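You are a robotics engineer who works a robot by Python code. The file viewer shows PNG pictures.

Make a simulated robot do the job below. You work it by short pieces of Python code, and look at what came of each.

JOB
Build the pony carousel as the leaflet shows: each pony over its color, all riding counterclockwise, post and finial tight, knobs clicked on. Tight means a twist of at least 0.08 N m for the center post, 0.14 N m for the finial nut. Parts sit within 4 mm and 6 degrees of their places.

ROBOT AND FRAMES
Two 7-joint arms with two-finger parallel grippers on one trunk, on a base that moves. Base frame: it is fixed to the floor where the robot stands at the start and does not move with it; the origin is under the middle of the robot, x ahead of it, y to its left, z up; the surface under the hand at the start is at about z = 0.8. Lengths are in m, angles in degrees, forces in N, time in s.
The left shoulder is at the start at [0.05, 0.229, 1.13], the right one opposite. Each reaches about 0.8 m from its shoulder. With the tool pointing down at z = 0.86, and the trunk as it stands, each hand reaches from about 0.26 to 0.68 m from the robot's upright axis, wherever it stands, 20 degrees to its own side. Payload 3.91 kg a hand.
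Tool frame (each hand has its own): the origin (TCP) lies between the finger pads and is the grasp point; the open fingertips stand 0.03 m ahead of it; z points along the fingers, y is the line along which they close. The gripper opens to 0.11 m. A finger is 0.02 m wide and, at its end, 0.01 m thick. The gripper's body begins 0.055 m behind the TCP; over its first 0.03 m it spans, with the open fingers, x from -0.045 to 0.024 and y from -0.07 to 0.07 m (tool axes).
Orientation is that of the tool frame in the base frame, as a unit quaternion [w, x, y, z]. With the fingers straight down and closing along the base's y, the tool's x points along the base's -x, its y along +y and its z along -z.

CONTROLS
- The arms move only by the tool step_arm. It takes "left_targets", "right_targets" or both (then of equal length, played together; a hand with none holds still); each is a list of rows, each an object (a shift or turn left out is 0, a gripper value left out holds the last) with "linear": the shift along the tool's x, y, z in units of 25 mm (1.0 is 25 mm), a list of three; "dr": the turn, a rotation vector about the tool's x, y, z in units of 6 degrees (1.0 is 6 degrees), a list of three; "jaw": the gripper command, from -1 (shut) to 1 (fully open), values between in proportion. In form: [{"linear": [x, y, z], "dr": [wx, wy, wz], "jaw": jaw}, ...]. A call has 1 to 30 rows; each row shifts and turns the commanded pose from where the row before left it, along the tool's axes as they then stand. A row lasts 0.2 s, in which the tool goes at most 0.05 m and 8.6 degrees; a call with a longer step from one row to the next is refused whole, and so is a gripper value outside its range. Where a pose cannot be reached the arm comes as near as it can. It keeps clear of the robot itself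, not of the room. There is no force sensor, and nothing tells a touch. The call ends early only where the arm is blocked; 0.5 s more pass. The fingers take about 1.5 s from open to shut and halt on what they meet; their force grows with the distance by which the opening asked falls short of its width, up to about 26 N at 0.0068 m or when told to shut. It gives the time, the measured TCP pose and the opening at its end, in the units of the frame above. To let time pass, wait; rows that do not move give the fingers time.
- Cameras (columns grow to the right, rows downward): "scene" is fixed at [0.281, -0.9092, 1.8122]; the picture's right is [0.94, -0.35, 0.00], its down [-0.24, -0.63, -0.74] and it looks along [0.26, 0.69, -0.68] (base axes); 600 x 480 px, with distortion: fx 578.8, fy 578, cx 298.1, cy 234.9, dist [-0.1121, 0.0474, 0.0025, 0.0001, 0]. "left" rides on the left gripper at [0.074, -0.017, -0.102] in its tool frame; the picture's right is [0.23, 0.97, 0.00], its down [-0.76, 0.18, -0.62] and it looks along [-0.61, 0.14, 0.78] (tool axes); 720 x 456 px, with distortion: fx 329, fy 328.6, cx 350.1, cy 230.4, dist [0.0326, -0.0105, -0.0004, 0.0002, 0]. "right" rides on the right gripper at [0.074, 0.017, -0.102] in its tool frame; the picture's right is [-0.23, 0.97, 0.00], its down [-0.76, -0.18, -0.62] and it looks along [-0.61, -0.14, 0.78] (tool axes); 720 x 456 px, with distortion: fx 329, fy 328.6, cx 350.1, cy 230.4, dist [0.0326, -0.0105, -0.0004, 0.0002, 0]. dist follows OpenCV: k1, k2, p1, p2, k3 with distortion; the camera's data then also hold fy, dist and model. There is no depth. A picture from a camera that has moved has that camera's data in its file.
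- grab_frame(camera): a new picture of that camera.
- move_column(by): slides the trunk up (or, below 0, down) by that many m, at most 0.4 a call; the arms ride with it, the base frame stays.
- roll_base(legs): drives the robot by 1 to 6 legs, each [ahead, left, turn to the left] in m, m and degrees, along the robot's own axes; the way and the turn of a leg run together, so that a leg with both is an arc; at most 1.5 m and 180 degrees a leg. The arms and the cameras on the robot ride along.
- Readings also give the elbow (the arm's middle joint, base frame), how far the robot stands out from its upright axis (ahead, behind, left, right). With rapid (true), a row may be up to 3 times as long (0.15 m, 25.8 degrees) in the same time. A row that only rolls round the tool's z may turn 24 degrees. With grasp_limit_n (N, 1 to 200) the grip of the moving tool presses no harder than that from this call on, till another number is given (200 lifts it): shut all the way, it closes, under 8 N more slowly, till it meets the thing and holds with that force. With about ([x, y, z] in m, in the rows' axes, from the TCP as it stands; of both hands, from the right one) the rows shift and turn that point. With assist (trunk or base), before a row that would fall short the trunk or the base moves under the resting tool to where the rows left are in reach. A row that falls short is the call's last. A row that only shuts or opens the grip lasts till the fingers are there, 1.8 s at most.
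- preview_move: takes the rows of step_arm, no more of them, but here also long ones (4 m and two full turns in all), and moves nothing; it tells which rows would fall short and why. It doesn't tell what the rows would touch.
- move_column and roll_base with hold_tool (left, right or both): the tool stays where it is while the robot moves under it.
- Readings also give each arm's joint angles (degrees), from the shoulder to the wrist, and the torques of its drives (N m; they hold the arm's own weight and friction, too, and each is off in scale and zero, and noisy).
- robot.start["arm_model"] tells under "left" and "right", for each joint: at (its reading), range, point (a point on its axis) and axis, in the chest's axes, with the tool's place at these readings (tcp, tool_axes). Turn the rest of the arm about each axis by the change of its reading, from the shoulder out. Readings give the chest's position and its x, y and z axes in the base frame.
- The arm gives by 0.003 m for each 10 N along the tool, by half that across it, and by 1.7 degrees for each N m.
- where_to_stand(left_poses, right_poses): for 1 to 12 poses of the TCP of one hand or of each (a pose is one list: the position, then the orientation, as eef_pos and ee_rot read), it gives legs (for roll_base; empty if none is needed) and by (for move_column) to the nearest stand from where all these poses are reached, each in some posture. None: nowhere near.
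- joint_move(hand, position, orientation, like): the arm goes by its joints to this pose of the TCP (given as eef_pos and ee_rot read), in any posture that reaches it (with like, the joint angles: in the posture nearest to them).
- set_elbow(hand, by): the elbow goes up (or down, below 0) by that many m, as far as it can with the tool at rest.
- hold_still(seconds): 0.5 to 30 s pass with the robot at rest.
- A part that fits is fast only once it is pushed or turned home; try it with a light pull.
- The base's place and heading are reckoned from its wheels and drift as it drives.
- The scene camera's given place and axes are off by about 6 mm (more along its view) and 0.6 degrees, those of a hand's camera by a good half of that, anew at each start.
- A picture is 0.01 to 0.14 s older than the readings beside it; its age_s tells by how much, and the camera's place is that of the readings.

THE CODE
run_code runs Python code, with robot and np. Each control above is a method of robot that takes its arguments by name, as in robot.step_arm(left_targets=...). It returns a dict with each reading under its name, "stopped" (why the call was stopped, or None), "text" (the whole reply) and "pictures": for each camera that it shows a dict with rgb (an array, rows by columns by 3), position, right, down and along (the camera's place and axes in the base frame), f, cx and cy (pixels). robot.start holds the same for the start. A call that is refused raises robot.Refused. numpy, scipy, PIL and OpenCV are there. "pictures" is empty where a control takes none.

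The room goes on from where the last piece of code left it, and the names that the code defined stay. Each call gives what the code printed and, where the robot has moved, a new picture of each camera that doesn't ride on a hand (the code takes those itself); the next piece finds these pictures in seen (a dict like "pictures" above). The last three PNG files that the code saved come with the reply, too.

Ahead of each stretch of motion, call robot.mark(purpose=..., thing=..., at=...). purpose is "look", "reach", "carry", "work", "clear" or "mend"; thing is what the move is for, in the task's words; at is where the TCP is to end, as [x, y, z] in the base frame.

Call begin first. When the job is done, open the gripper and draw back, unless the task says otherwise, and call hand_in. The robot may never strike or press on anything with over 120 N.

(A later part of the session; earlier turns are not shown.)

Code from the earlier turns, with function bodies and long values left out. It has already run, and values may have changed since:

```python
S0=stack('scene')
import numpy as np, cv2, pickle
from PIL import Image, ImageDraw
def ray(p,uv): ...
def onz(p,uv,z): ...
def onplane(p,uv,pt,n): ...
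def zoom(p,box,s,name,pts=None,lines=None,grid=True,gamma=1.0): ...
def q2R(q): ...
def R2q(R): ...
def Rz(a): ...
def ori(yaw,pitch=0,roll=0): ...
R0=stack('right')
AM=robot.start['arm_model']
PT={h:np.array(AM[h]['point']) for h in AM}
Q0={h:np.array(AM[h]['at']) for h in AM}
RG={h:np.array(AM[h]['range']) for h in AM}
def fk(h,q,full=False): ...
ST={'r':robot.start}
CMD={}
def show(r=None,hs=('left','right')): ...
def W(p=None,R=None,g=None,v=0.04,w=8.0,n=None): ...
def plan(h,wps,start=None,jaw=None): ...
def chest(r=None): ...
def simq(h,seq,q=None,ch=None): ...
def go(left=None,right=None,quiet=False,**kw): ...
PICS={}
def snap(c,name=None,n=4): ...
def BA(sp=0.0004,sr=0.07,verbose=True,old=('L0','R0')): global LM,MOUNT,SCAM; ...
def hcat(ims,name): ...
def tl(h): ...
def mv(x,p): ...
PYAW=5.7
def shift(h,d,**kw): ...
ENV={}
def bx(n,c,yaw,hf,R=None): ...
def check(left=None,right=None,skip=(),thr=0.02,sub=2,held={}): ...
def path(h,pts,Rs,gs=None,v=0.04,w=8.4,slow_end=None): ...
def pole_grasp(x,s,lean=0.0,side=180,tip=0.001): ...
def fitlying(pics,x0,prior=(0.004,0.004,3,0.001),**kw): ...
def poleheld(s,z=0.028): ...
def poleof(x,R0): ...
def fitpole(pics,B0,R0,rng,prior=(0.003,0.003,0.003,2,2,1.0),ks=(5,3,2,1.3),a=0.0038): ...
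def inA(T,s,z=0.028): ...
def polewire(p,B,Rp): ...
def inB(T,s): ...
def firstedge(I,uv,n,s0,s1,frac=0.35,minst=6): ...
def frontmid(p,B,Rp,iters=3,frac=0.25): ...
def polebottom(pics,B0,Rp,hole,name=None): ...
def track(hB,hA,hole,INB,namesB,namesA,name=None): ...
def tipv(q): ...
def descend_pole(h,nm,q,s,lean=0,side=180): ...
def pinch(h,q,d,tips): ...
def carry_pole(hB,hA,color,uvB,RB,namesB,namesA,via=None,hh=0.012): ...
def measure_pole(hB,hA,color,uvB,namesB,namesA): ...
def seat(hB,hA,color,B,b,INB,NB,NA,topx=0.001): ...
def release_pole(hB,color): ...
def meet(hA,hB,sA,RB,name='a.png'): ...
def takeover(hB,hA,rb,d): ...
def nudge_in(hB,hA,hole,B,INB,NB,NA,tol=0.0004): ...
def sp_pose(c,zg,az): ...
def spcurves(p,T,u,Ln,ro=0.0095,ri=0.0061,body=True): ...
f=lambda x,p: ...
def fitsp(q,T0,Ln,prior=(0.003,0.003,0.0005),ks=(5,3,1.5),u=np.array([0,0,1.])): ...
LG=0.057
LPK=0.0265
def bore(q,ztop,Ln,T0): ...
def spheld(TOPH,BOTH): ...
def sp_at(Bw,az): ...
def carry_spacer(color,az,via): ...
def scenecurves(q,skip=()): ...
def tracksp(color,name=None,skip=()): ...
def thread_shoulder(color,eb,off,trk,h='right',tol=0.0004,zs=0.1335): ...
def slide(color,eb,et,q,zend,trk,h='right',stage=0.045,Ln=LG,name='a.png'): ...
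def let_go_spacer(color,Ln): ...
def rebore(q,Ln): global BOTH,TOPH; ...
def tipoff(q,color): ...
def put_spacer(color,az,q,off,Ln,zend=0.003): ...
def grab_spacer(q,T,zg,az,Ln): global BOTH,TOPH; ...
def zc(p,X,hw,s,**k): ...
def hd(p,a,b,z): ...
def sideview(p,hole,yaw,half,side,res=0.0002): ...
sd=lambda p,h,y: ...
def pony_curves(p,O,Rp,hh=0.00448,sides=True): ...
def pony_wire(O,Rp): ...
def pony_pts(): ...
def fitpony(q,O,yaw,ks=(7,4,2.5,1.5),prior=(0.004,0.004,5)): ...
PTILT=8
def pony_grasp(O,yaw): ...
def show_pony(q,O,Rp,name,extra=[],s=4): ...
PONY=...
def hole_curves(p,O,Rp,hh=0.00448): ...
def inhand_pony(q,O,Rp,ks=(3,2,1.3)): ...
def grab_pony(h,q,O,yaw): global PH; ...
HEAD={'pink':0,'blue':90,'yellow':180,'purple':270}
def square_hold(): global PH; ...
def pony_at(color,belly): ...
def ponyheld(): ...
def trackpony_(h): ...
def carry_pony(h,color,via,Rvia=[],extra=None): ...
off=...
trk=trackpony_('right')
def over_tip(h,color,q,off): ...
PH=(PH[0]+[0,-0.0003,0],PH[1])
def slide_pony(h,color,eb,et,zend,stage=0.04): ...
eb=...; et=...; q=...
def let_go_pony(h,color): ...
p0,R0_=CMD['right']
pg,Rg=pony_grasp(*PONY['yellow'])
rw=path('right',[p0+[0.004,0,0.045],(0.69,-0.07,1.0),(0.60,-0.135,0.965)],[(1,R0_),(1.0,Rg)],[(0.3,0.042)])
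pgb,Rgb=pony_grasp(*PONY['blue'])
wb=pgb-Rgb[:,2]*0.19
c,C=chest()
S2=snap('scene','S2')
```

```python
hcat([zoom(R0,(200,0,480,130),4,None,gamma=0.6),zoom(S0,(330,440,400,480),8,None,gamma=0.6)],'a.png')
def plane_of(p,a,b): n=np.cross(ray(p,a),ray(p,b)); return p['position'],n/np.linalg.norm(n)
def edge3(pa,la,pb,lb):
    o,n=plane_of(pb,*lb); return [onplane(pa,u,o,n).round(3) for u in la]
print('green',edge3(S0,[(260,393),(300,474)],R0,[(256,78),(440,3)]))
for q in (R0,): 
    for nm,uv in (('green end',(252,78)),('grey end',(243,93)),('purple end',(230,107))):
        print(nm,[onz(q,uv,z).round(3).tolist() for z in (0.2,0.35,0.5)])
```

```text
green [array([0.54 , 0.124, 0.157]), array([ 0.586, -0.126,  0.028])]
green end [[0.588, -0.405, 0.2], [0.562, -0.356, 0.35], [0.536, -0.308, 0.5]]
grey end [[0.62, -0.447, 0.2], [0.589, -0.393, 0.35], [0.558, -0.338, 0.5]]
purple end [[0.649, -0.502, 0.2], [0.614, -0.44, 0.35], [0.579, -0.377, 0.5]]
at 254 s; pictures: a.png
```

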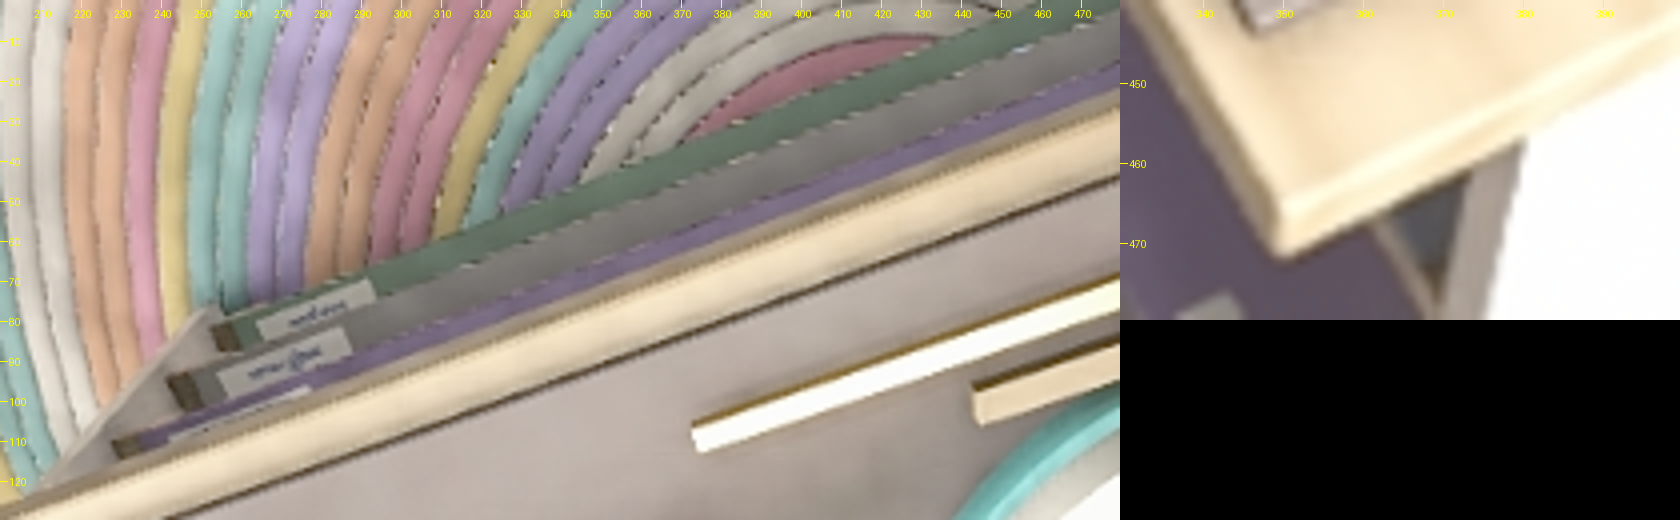

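```python
import inspect
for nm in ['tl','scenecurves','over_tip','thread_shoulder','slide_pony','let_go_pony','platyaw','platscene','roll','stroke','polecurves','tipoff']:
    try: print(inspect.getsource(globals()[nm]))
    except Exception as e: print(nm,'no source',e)
print({k:np.round(v,4).tolist() for k,v in LM.items()})
print(list(ENV), PONY)
qs=snap('scene'); ql=snap('left'); qr=snap('right')
Image.fromarray(qs['rgb']).resize((1200,960),Image.LANCZOS).save('a.png'); Image.fromarray(ql['rgb']).resize((1440,912),Image.LANCZOS).save('b.png'); Image.fromarray(qr['rgb']).resize((1440,912),Image.LANCZOS).save('c.png')
show()
```

```text
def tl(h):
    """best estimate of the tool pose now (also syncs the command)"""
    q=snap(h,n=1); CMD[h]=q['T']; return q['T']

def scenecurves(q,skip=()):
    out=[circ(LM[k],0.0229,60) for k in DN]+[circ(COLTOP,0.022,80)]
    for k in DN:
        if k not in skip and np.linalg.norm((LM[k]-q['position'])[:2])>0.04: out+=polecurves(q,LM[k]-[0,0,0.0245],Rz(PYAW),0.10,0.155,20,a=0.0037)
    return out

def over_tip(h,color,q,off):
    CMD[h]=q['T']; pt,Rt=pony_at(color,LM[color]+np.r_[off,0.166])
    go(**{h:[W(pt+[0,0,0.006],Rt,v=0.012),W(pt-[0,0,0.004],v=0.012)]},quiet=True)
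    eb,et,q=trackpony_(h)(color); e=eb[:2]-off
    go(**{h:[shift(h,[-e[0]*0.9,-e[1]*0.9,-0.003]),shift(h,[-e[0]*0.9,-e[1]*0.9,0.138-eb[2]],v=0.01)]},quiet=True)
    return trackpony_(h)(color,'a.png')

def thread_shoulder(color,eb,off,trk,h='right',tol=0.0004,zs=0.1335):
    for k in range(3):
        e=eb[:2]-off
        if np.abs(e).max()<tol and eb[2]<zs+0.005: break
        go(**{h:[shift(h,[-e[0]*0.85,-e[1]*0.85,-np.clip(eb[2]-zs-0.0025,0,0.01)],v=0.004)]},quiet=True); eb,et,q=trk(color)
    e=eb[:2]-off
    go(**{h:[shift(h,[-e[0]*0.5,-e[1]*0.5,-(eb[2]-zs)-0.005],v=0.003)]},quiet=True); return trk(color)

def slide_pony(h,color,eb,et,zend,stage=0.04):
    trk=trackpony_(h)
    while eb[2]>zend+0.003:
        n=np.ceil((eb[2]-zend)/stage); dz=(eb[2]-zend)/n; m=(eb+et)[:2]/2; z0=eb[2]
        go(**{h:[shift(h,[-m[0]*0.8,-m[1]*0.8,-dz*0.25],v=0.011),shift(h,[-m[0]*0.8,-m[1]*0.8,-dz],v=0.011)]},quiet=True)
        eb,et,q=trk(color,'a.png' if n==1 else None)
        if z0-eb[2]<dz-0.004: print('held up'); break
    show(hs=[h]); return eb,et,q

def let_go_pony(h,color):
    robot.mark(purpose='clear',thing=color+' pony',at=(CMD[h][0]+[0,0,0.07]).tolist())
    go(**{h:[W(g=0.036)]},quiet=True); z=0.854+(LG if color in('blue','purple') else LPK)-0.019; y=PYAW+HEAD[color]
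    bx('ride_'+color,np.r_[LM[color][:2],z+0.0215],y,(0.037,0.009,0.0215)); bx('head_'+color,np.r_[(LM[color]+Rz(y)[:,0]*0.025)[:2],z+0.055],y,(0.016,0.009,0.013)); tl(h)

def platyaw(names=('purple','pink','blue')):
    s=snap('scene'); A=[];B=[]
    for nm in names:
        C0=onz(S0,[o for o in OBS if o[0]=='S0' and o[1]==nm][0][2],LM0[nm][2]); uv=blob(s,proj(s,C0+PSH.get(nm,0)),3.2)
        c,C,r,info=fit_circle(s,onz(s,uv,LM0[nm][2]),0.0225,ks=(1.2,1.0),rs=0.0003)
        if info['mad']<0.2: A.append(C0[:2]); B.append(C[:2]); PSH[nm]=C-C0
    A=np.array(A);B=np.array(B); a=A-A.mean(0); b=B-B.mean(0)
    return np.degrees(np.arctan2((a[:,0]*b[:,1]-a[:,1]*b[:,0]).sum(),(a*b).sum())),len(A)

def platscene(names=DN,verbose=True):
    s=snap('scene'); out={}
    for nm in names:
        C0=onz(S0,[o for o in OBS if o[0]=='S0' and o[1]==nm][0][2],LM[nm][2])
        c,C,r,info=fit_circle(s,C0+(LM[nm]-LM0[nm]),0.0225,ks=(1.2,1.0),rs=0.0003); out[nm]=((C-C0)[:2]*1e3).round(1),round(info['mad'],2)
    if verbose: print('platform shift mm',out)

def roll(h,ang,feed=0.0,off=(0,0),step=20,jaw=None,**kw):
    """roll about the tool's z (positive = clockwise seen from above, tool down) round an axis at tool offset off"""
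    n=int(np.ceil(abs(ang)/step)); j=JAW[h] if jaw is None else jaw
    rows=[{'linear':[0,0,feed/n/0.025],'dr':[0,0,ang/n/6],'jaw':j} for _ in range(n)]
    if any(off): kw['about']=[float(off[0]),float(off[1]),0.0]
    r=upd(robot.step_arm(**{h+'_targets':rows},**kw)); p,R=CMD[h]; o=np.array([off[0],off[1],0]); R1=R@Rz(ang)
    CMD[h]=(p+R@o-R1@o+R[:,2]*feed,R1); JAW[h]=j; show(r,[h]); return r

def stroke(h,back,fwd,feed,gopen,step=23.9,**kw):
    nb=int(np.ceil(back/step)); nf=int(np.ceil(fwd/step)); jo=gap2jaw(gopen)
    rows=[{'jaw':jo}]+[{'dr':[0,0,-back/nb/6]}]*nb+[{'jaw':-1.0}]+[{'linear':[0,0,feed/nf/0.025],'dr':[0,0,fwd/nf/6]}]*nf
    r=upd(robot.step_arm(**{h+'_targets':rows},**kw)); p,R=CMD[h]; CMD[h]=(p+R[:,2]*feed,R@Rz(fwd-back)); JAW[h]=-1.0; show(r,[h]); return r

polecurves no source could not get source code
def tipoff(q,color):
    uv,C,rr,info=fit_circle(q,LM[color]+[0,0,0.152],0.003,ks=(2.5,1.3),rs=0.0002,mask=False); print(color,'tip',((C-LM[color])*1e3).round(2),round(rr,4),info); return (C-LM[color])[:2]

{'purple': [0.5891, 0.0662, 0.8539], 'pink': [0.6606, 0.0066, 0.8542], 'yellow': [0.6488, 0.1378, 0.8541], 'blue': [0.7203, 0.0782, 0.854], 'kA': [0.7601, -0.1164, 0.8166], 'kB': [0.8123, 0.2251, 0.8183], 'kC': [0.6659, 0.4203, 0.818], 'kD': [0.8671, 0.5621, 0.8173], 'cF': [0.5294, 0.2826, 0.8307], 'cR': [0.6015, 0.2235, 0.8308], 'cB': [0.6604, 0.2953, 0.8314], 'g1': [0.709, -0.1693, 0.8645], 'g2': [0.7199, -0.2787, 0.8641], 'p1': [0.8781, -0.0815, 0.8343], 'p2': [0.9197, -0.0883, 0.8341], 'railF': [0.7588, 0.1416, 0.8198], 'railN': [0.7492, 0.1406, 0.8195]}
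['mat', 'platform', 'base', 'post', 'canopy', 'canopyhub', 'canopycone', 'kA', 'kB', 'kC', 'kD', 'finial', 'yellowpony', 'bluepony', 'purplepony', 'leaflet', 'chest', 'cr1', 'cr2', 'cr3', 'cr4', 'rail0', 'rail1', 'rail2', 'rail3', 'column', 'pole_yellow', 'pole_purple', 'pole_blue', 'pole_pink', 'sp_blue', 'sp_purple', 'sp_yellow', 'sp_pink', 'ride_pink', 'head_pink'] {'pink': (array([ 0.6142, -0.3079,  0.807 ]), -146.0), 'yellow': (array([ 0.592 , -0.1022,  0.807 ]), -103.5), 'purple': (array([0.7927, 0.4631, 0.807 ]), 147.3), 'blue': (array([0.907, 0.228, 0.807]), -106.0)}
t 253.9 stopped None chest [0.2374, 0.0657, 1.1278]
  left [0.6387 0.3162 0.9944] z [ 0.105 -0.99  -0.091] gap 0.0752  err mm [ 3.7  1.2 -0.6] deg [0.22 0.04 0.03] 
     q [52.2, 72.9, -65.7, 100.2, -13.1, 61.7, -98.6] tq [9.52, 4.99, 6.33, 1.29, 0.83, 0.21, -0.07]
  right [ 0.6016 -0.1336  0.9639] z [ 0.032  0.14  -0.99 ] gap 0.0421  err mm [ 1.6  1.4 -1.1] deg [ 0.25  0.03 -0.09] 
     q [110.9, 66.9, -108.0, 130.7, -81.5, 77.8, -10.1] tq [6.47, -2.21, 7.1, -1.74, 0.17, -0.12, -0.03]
at 254 s; pictures: a.png, b.png, c.png
```

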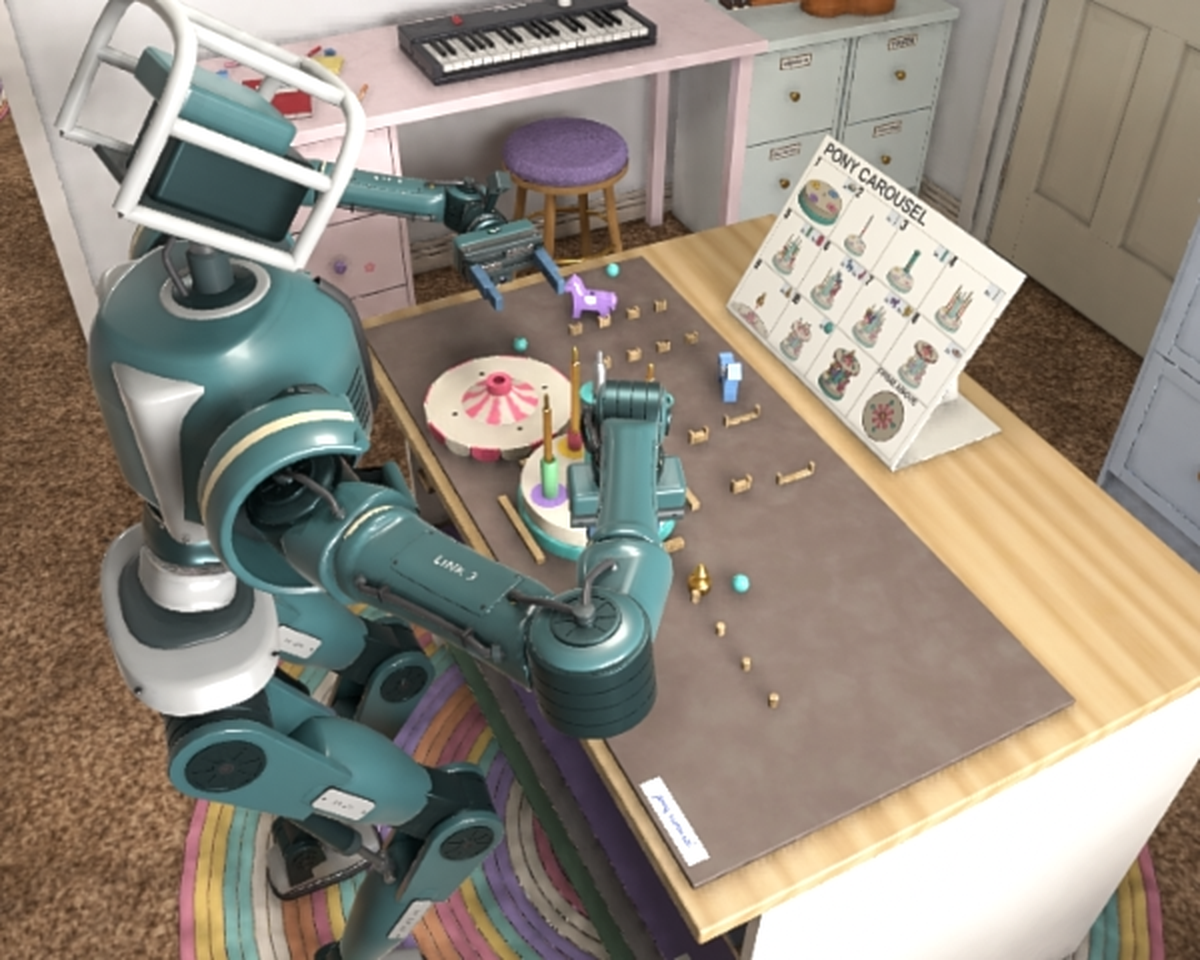

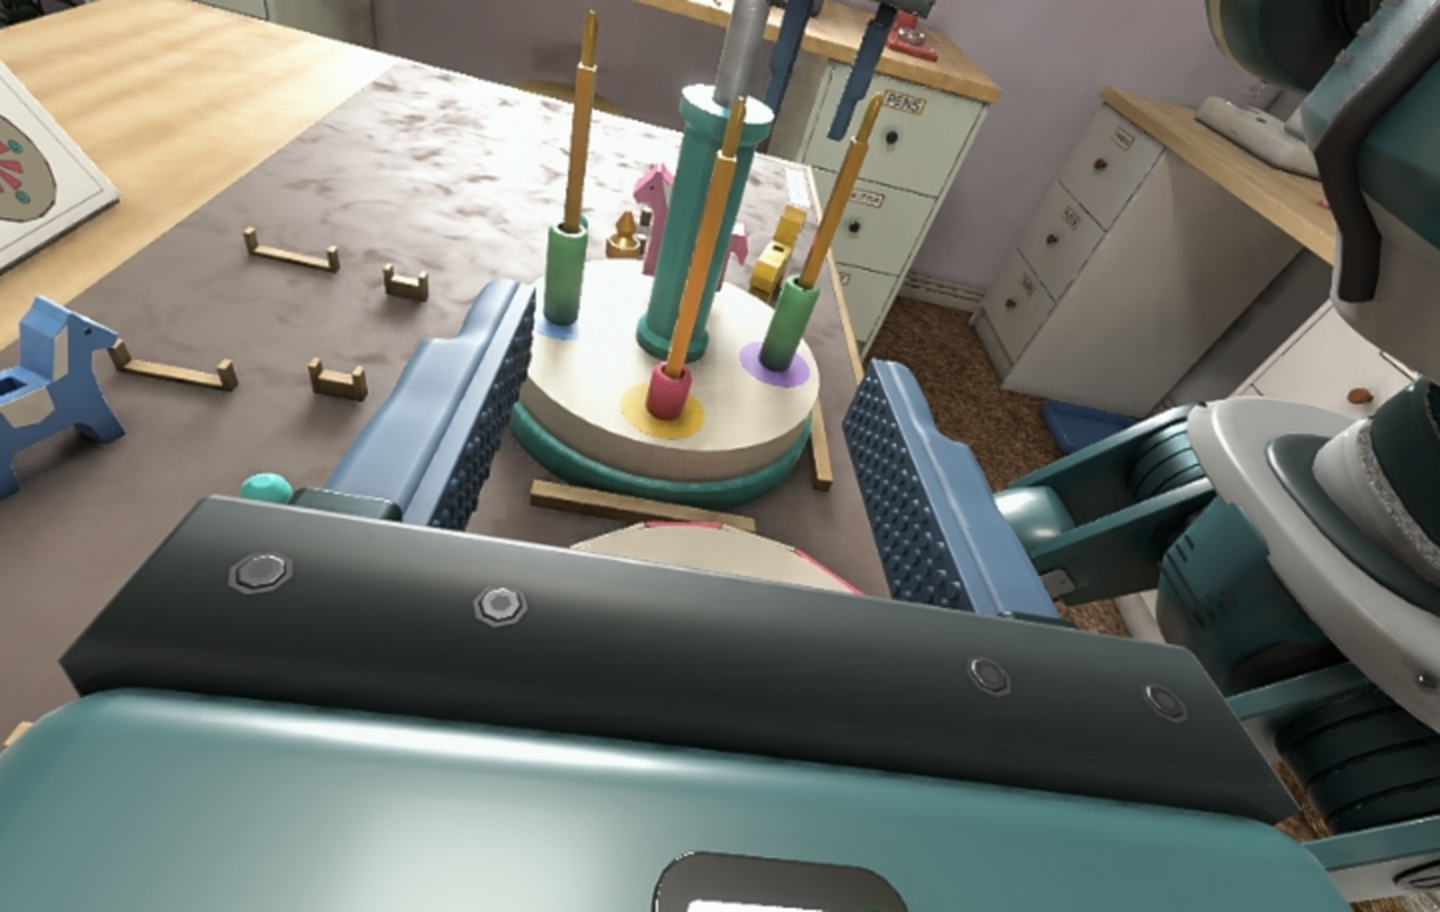

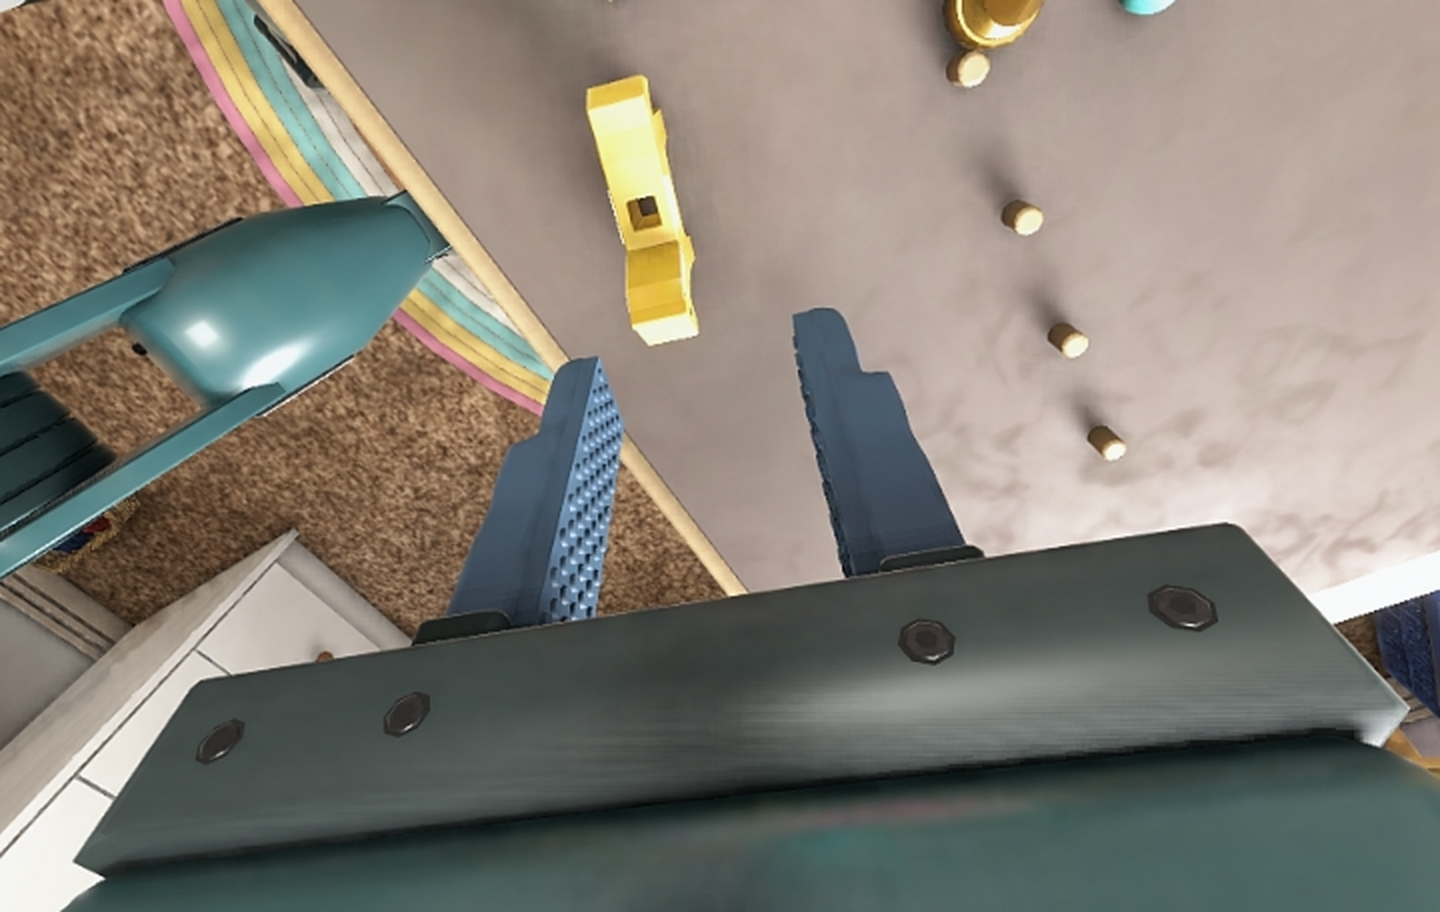

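```python
PICS['Lb']=ql; PICS['Rb']=qr; PICS['Sb']=qs
print(ST['r']['text'])
c,C=chest()
def newchest(dx,dy,dth):
    c,C=chest(); hd=np.degrees(np.arctan2(C[1,0],C[0,0])); b=np.array([0.238,0.065,0])
    Q=Rz(dth); d=Rz(hd+dth/2)@np.array([dx,dy,0]); return b+d+Q@(c-b),Q@C
PHs=PH
def tryposes(ch,h,poses,q=None):
    seq=[];p0,R0=poses[0]
    st=CMD[h]
    seq=plan(h,[W(p,R) for p,R in poses],start=st)
    qs,es=simq(h,seq,ch=ch); return qs,es
tl('left'); tl('right')
for mv in ([0.035,0,-2.5],[0.04,0,0],[0.045,0,0]):
    ch=newchest(*mv); print(mv,ch[0])
    for h,col in (('left','blue'),('left','purple'),('right','yellow')):
        pg,Rg=pony_grasp(*PONY[col]); pt,Rt=pony_at(col,LM[col]+[0,0,0.18]); pe,_=pony_at(col,LM[col]+[0,0,0.06])
        sh=ch[0]+ch[1]@PT[h][1]
        print(' ',col,'wrist dist',np.linalg.norm(pg-Rg[:,2]*0.235-sh).round(3),np.linalg.norm(pt-Rt[:,2]*0.235-sh).round(3), 'pt',pt.round(3))
    print('  kD',np.linalg.norm(LM['kD']+[0,0,0.235+0.025]-(ch[0]+ch[1]@PT['left'][1])))
print(PH)
print(fk('left',Q0['left'],True)[3], AM['left']['tcp'], RG['left'], RG['right'])
```

```text
time: 253.9
left_eef_pos: [0.6387, 0.3162, 0.9944]
left_ee_rot: [0.451, 0.549, -0.494, 0.501]
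left_finger_gap: 0.0752
left_joint angles: [52.2, 72.9, -65.7, 100.2, -13.1, 61.7, -98.6]
left_joint torques: [9.52, 4.99, 6.33, 1.29, 0.83, 0.21, -0.07]
left_elbow: [0.3377, 0.5934, 1.0685]
right_eef_pos: [0.6016, -0.1336, 0.9639]
right_ee_rot: [-0.045, 0.784, 0.617, 0.056]
right_finger_gap: 0.0421
right_joint angles: [110.9, 66.9, -108.0, 130.7, -81.5, 77.8, -10.1]
right_joint torques: [6.47, -2.21, 7.1, -1.74, 0.17, -0.12, -0.03]
right_elbow: [0.4571, -0.4241, 1.1682]
right joints allow a turn about the tool's z of: [180.0, -160.0]
trunk travel left (down, up): [-0.35, 0.153]
robot x, y, heading: [0.2382, 0.0675, 4.0]
stands out: [0.474, 0.295, 0.584, 0.571]
chest position: [0.2374, 0.0657, 1.1278]
chest axes: [[0.9972, 0.0754, 0.0], [-0.0754, 0.9972, 0.0], [0.0, 0.0, 1.0]]
[0.035, 0, -2.5] [0.2724 0.0676 1.1278]
  blue wrist dist 0.589 0.47 pt [0.717 0.11  1.092]
  purple wrist dist 0.469 0.454 pt [0.592 0.034 1.092]
  yellow wrist dist 0.248 0.433 pt [0.617 0.135 1.092]
  kD 0.6139586891009506
[0.04, 0, 0] [0.2773 0.0687 1.1278]
  blue wrist dist 0.595 0.476 pt [0.717 0.11  1.092]
  purple wrist dist 0.472 0.459 pt [0.592 0.034 1.092]
  yellow wrist dist 0.233 0.422 pt [0.617 0.135 1.092]
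  kD 0.6174569517125089
[0.045, 0, 0] [0.2823 0.0691 1.1278]
  blue wrist dist 0.59 0.472 pt [0.717 0.11  1.092]
  purple wrist dist 0.467 0.456 pt [0.592 0.034 1.092]
  yellow wrist dist 0.228 0.419 pt [0.617 0.135 1.092]
  kD 0.6128010567833994
(array([ 0.0208, -0.0004,  0.0805]), array([[-0.9893,  0.    ,  0.1456],
       [-0.    ,  1.    ,  0.    ],
       [-0.1456,  0.    , -0.9893]]))
[[0.05   0.1646 0.    ]
 [0.05   0.229  0.    ]
 [0.1049 0.3031 0.012 ]
 [0.2475 0.4641 0.0472]
 [0.3312 0.4288 0.0843]
 [0.4859 0.3185 0.1585]
 [0.4859 0.3185 0.1035]] [0.4859, 0.3184, -0.0315] [[ -66.  170.]
 [ -23.  147.]
 [-147.  147.]
 [   2.  144.]
 [-164.  164.]
 [-115.  115.]
 [-172.  172.]] [[ -66.  170.]
 [ -23.  147.]
 [-147.  147.]
 [   2.  144.]
 [-164.  164.]
 [-115.  115.]
 [-172.  172.]]
at 254 s; pictures: none, as the robot has not moved
```

```python
def yawpath(h,p0,y0,pts,y1,n=30):
    P=np.array([p0]+pts); s=np.r_[0,np.cumsum(np.linalg.norm(np.diff(P,axis=0),axis=1))]; s/=s[-1]
    return [(np.array([np.interp(u,s,P[:,k]) for k in range(3)]),ori(y0+(y1-y0)*u,-PTILT),1) for u in np.linspace(0,1,n)]
for mv in ([0.035,0,-2.5],[0.04,0,-3]):
    ch=newchest(*mv); print(mv)
    for h,col,y1 in (('left','blue',95.2),('left','purple',275.2),('left','purple',-84.8),('right','yellow',-174.8)):
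        pg,Rg=pony_grasp(*PONY[col]); pt,Rt=pony_at(col,LM[col]+[0,0,0.18]); pe,_=pony_at(col,LM[col]+[0,0,0.06])
        s0=plan(h,[W(pg+[0,0,0.15],ori(0,0)) ,W(pg+[0,0,0.05],Rg)]) if h=='left' else plan(h,[W(pg+[0,0,0.05],Rg)])
        qs,es=simq(h,s0+plan(h,[W(pg)],start=s0[-1][:2]),ch=ch); q0=qs[-1]
        s1=yawpath(h,pg,PONY[col][1],[pg+[0,0,0.06],pt+[0,0,0.01]],y1)+plan(h,[W(pe)],start=(pt,Rt))
        q1,e1=simq(h,s1,q=q0,ch=ch)
        print(' ',col,y1,'grasp q',q0.round(),'err',es[-1].round(4),'over',q1[29].round(),'end',q1[-1].round(),'err',e1.max().round(4))
```

```text
[0.035, 0, -2.5]
  blue 95.2 grasp q [ 113.    9. -146.   92. -116.   36. -171.] err 0.1415 over [103.  21. -78.  90. -75.  99. -14.] end [ 91.  24. -86.  98. -86.  86. -13.] err 0.2397
  purple 275.2 grasp q [ 67.  63. -68.  86. -98.  83. -14.] err 0.0 over [ 142.   -0. -111.   97.  -38.   79.  171.] end [ 139.  -11. -126.  104.  -38.   56.  171.] err 0.0001
  purple -84.8 grasp q [ 67.  63. -68.  86. -98.  83. -14.] err 0.0 over [ 102.    1.  -72.   97.  -73.  114. -166.] end [  90.    3.  -84.  104.  -86.  104. -165.] err 0.0001
  yellow -174.8 grasp q [ 101.   66. -116.  138.  -99.   68.   -3.] err 0.0 over [126.   7. -95. 100. -63.  84.  87.] end [ 117.    3. -107.  108.  -77.   69.   96.] err 0.0
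[0.04, 0, -3]
  blue 95.2 grasp q [ 113.   10. -146.   93. -116.   36. -171.] err 0.1393 over [103.  22. -78.  92. -75.  99. -13.] end [ 91.  25. -85.  99. -87.  87. -12.] err 0.2317
  purple 275.2 grasp q [ 65.  65. -67.  87. -98.  83. -14.] err 0.0 over [ 144.    0. -112.   98.  -37.   78.  171.] end [ 141.  -11. -126.  106.  -37.   55.  171.] err 0.0001
  purple -84.8 grasp q [ 65.  65. -67.  87. -98.  83. -14.] err 0.0 over [ 102.    1.  -72.   98.  -72.  114. -164.] end [  90.    3.  -84.  106.  -86.  104. -163.] err 0.0001
  yellow -174.8 grasp q [ 101.   66. -116.  139.  -99.   68.   -2.] err 0.0 over [126.   6. -95. 100. -62.  83.  87.] end [ 117.    3. -107.  108.  -76.   69.   96.] err 0.0
at 254 s; pictures: none, as the robot has not moved
```

```python
for mv in ([0.03,0,-2.5],[0.035,0,-2.5],[0.04,0,-3]):
    ch=newchest(*mv); print(mv)
    h,col,y1='left','blue',95.2
    pg,Rg=pony_grasp(*PONY[col]); pt,Rt=pony_at(col,LM[col]+[0,0,0.18]); pe,_=pony_at(col,LM[col]+[0,0,0.06])
    s0=plan(h,[W((pg+CMD[h][0])/2+[0,0,0.06],ori(170,-30)) ,W(pg+[0,0,0.05],Rg),W(pg)])
    qs,es=simq(h,s0,ch=ch); q0=qs[-1]
    s1=yawpath(h,pg,254,[pg+[0,0,0.06],pt+[0,0,0.01]],y1)+plan(h,[W(pe)],start=(pt,Rt))
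    q1,e1=simq(h,s1,q=q0,ch=ch)
    print(' ',col,y1,'grasp q',q0.round(),'err',es.max().round(4),'over',q1[29].round(),'end',q1[-1].round(),'err',e1.max().round(4))
    for pitch in (0,15,25):
        R=ori(26,pitch,180); s=plan(h,[W(LM['kD']+[-0.1,-0.1,0.15],R),W(LM['kD']-R[:,2]*0.025)]); qs,es=simq(h,s,ch=ch); print('   kD',pitch,qs[-1].round(),es[-1].round(4))
pg,Rg=pony_grasp(*PONY['blue'])
print(robot.where_to_stand(left_poses=[pg.tolist()+R2q(Rg),(pg+[0,0,0.05]).tolist()+R2q(Rg)])['text'])
```

```text
[0.03, 0, -2.5]
  blue 95.2 grasp q [  81.    2.  -78.   32. -113.   90.  102.] err 0.0002 over [ 94.  18. -66.  89. -84. 108. -13.] end [ 81.  22. -73.  97. -95.  96. -14.] err 0.0002
   kD 0 [  80.   25.  -71.    5. -105.   81.    3.] 0.0125
   kD 15 [  66.   45.  -62.   50. -116.   74.   26.] 0.0001
   kD 25 [  58.   51.  -55.   64. -125.   68.   35.] 0.0
[0.035, 0, -2.5]
  blue 95.2 grasp q [  80.    3.  -76.   36. -114.   92.  104.] err 0.0002 over [ 94.  18. -65.  90. -84. 109. -12.] end [ 80.  22. -72.  98. -95.  97. -13.] err 0.0002
   kD 0 [  77.   31.  -68.   16. -108.   83.    8.] 0.0146
   kD 15 [  65.   46.  -59.   52. -118.   75.   27.] 0.0001
   kD 25 [  55.   51.  -51.   66. -127.   69.   34.] 0.0
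[0.04, 0, -3]
  blue 95.2 grasp q [  78.    6.  -73.   41. -118.   94.  106.] err 0.0002 over [ 92.  18. -62.  92. -85. 110. -11.] end [ 78.  23. -70.  99. -97.  99. -12.] err 0.0002
   kD 0 [  78.   28.  -65.    8. -111.   82.    4.] 0.0014
   kD 15 [  61.   47.  -52.   55. -121.   77.   27.] 0.0001
   kD 25 [  49.   50.  -40.   68. -133.   73.   32.] 0.0
legs: [[0.0, 0.0, -60.0]]
by: 0.0
at 254 s; pictures: scene
```

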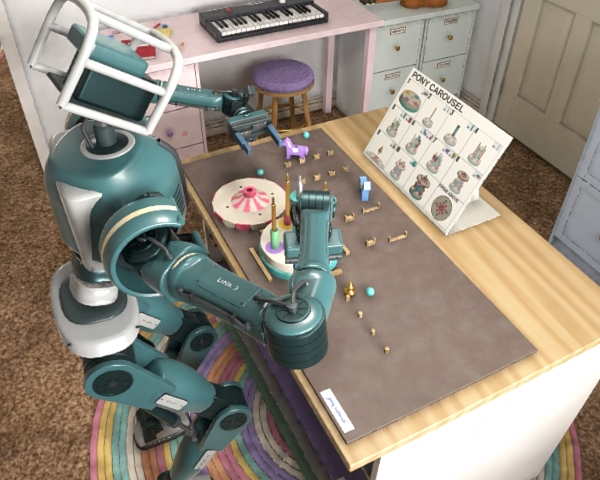

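```python
GT=[np.eye(3),np.zeros(3)]
def upd(r):
    if 'left_eef_pos' in r and not r.get('_G'):
        Q,t=GT; r['_G']=True
        for h in ('left','right'):
            r[h+'_eef_pos']=(Q@np.array(r[h+'_eef_pos'])+t).round(5).tolist(); r[h+'_ee_rot']=R2q(Q@q2R(r[h+'_ee_rot']))
        r['chest position']=(Q@np.array(r['chest position'])+t).round(4).tolist(); r['chest axes']=(np.array(r['chest axes'])@Q.T).tolist()
        for c,p in (r.get('pictures') or {}).items():
            if c!='scene':
                p['position']=Q@np.array(p['position'])+t
                for k in ('right','down','along'): p[k]=Q@np.array(p[k])
    if 'left_eef_pos' in r: ST['r']=r
    return r
import inspect
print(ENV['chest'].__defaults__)
pg,Rg=pony_grasp(*PONY['blue'])
robot.mark(purpose='reach',thing='blue pony',at=pg.tolist())
r=upd(robot.roll_base(legs=[[0.038,0,-3]])); print(r['text'])
ql=snap('left','La'); qr=snap('right','Ra'); qs=snap('scene','Sa')
Image.fromarray(ql['rgb']).resize((1440,912),Image.LANCZOS).save('b.png'); Image.fromarray(qr['rgb']).resize((1440,912),Image.LANCZOS).save('c.png')
```

```text
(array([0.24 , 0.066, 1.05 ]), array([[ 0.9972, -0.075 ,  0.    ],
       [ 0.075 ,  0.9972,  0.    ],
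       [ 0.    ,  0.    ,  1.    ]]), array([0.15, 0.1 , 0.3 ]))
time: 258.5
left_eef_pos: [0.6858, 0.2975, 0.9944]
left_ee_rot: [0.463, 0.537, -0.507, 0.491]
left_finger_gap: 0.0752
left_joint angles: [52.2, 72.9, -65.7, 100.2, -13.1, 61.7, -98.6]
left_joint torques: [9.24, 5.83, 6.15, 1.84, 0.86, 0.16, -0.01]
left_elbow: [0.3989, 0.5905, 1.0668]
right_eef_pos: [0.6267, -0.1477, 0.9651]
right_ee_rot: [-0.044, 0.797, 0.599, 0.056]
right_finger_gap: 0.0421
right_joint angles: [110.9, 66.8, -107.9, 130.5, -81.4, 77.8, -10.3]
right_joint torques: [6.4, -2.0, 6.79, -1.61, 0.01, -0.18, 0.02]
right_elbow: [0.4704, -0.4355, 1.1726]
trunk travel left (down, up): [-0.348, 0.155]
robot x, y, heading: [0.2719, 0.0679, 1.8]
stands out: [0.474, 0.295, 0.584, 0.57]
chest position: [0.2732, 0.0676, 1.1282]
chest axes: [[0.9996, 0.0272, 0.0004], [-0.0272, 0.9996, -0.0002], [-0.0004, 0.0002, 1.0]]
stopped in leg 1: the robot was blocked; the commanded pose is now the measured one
at 259 s; pictures: scene, b.png, c.png
```

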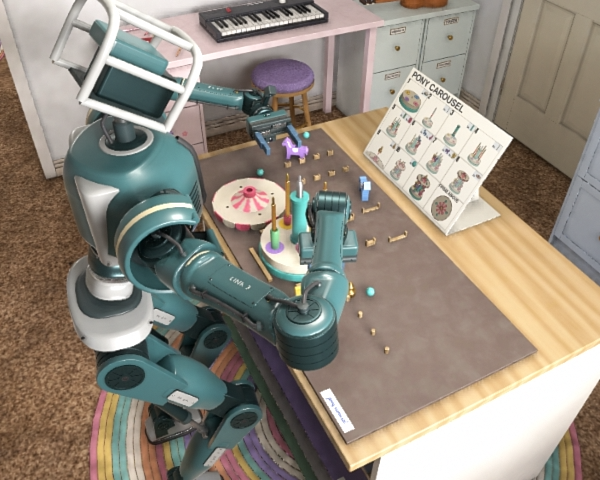

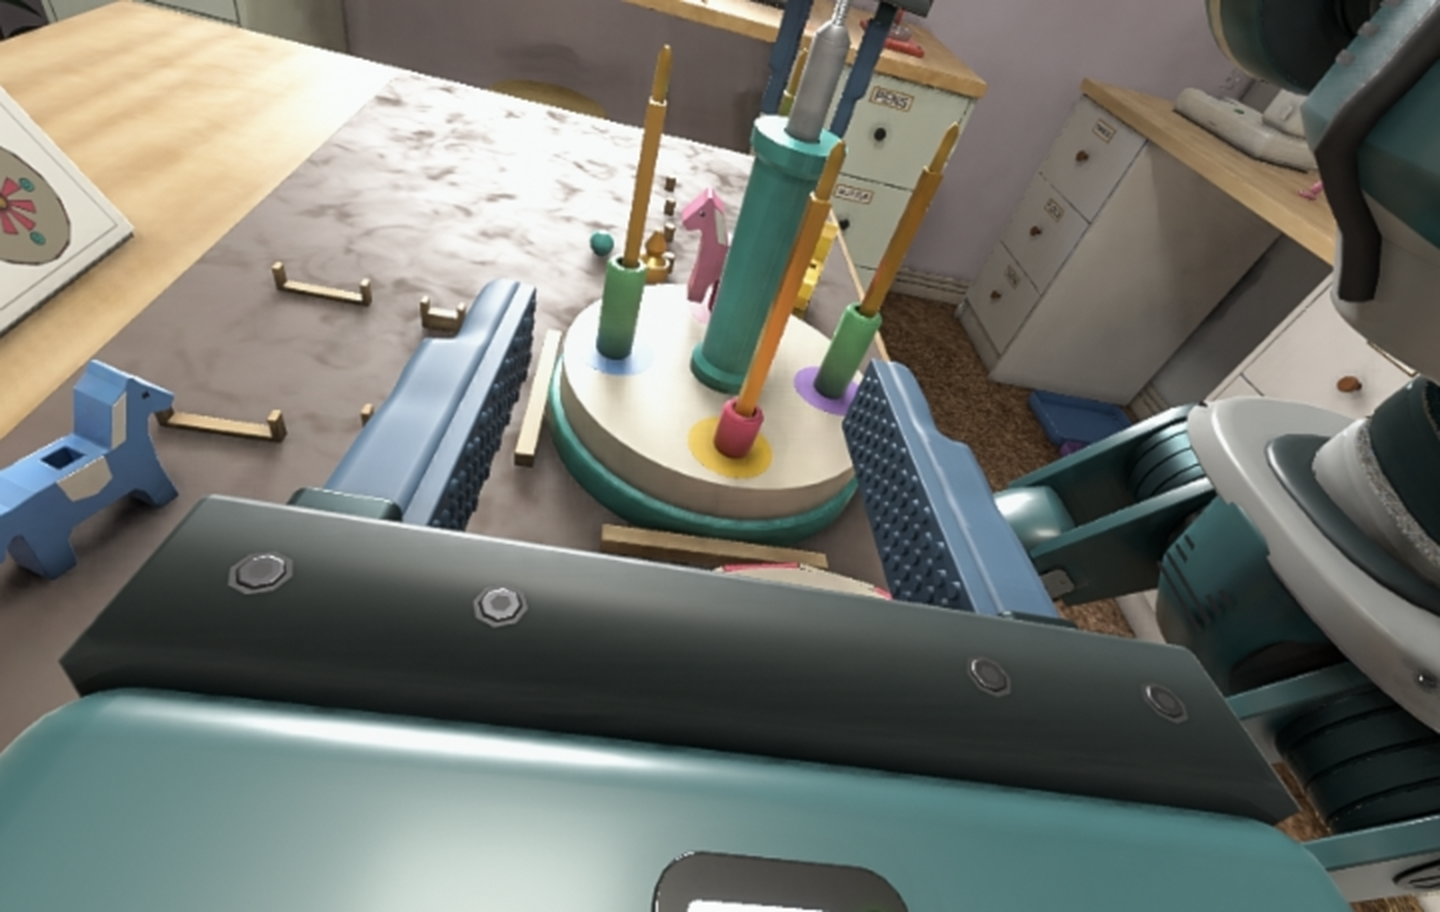

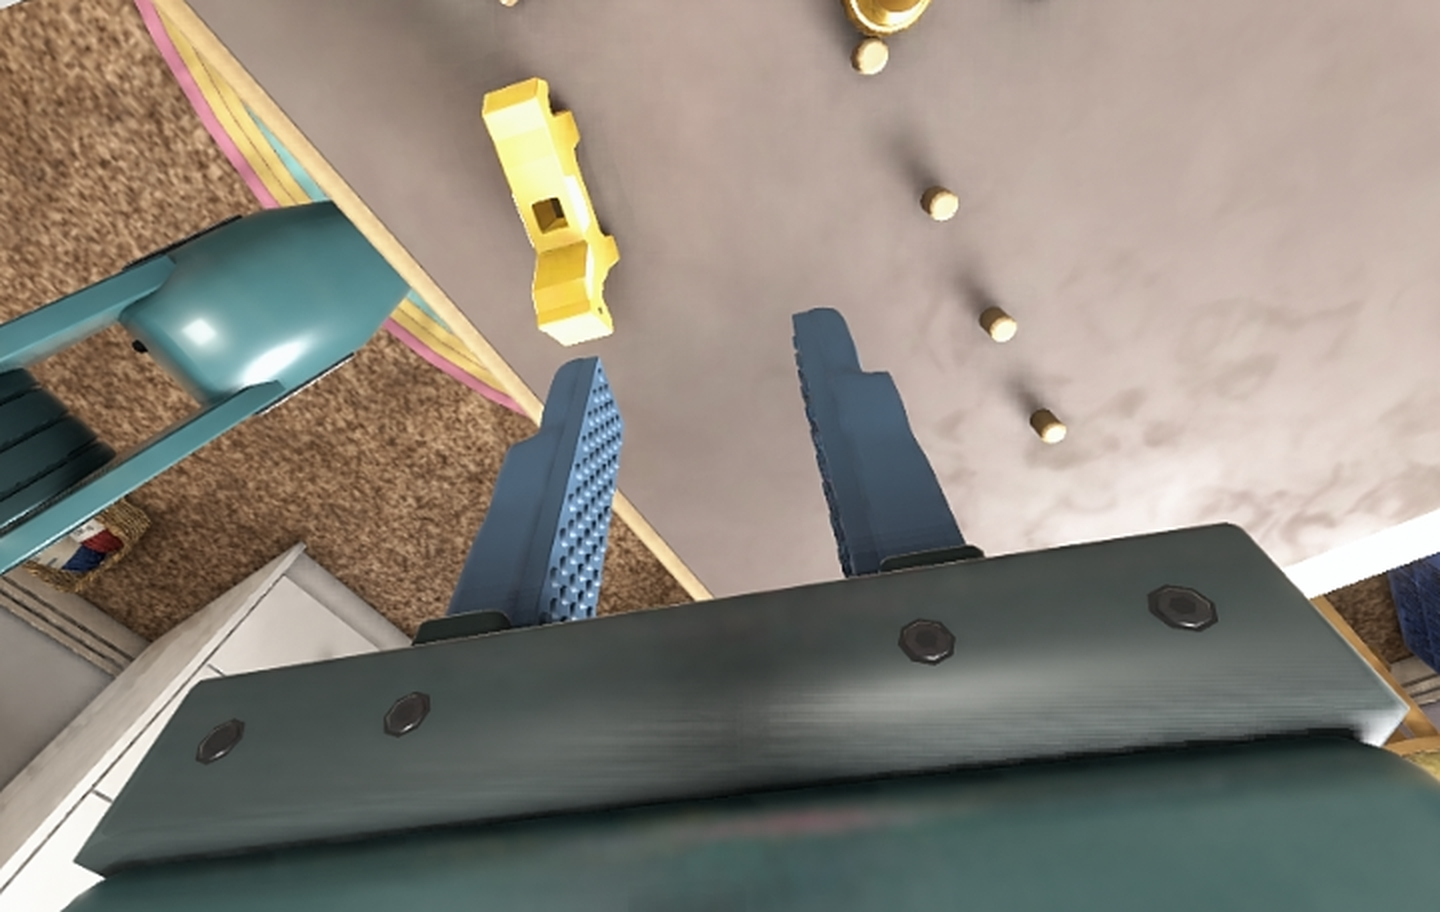

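```python
A=PICS['Sb']['rgb'].astype(int); B=PICS['Sa']['rgb'].astype(int)
d=np.abs(A-B).max(2); Image.fromarray(np.clip(d*6,0,255).astype(np.uint8)).resize((1200,960)).save('a.png')
hcat([zoom(PICS['Sb'],(80,280,340,480),3,None),zoom(PICS['Sa'],(80,280,340,480),3,None)],'b.png')
hcat([zoom(PICS['Rb'],(60,40,320,260),3,None),zoom(PICS['Ra'],(60,40,320,260),3,None)],'c.png')
for i in range(3):
    r=robot.grab_frame(camera='scene'); print(r.get('time'),r.get('chest position'),r.get('robot x, y, heading'))
print(robot.start['text'][:1500] if 'text' in robot.start else robot.start.keys())
```

```text
None None None
None None None
None None None
time: 0.0
left_eef_pos: [0.4855, 0.3193, 1.0987]
left_ee_rot: [-0.001, -0.001, 1.0, 0.0]
left_finger_gap: 0.11
left_joint angles: [102.3, 52.8, -78.8, 86.3, -83.4, 111.3, -144.4]
left_joint torques: [13.25, -1.59, 5.72, -0.28, -0.05, 0.08, 0.0]
left_elbow: [0.248, 0.4657, 1.176]
right_eef_pos: [0.4919, -0.0927, 1.115]
right_ee_rot: [-0.001, 0.001, 1.0, -0.001]
right_finger_gap: 0.11
right_joint angles: [99.0, 21.1, -70.6, 79.6, -85.3, 113.6, -119.0]
right_joint torques: [13.07, 0.68, 6.68, -0.8, 0.04, -0.04, 0.03]
right_elbow: [0.3418, -0.324, 1.1805]
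trunk travel left (down, up): [-0.35, 0.153]
robot x, y, heading: [-0.0024, -0.001, 0.0]
stands out: [0.538, 0.295, 0.53, 0.394]
chest position: [0.0003, 0.0, 1.1304]
chest axes: [[1.0, 0.0, 0.0], [0.0, 1.0, 0.0], [0.0, 0.0, 1.0]]
at 259 s; pictures: a.png, b.png, c.png
```

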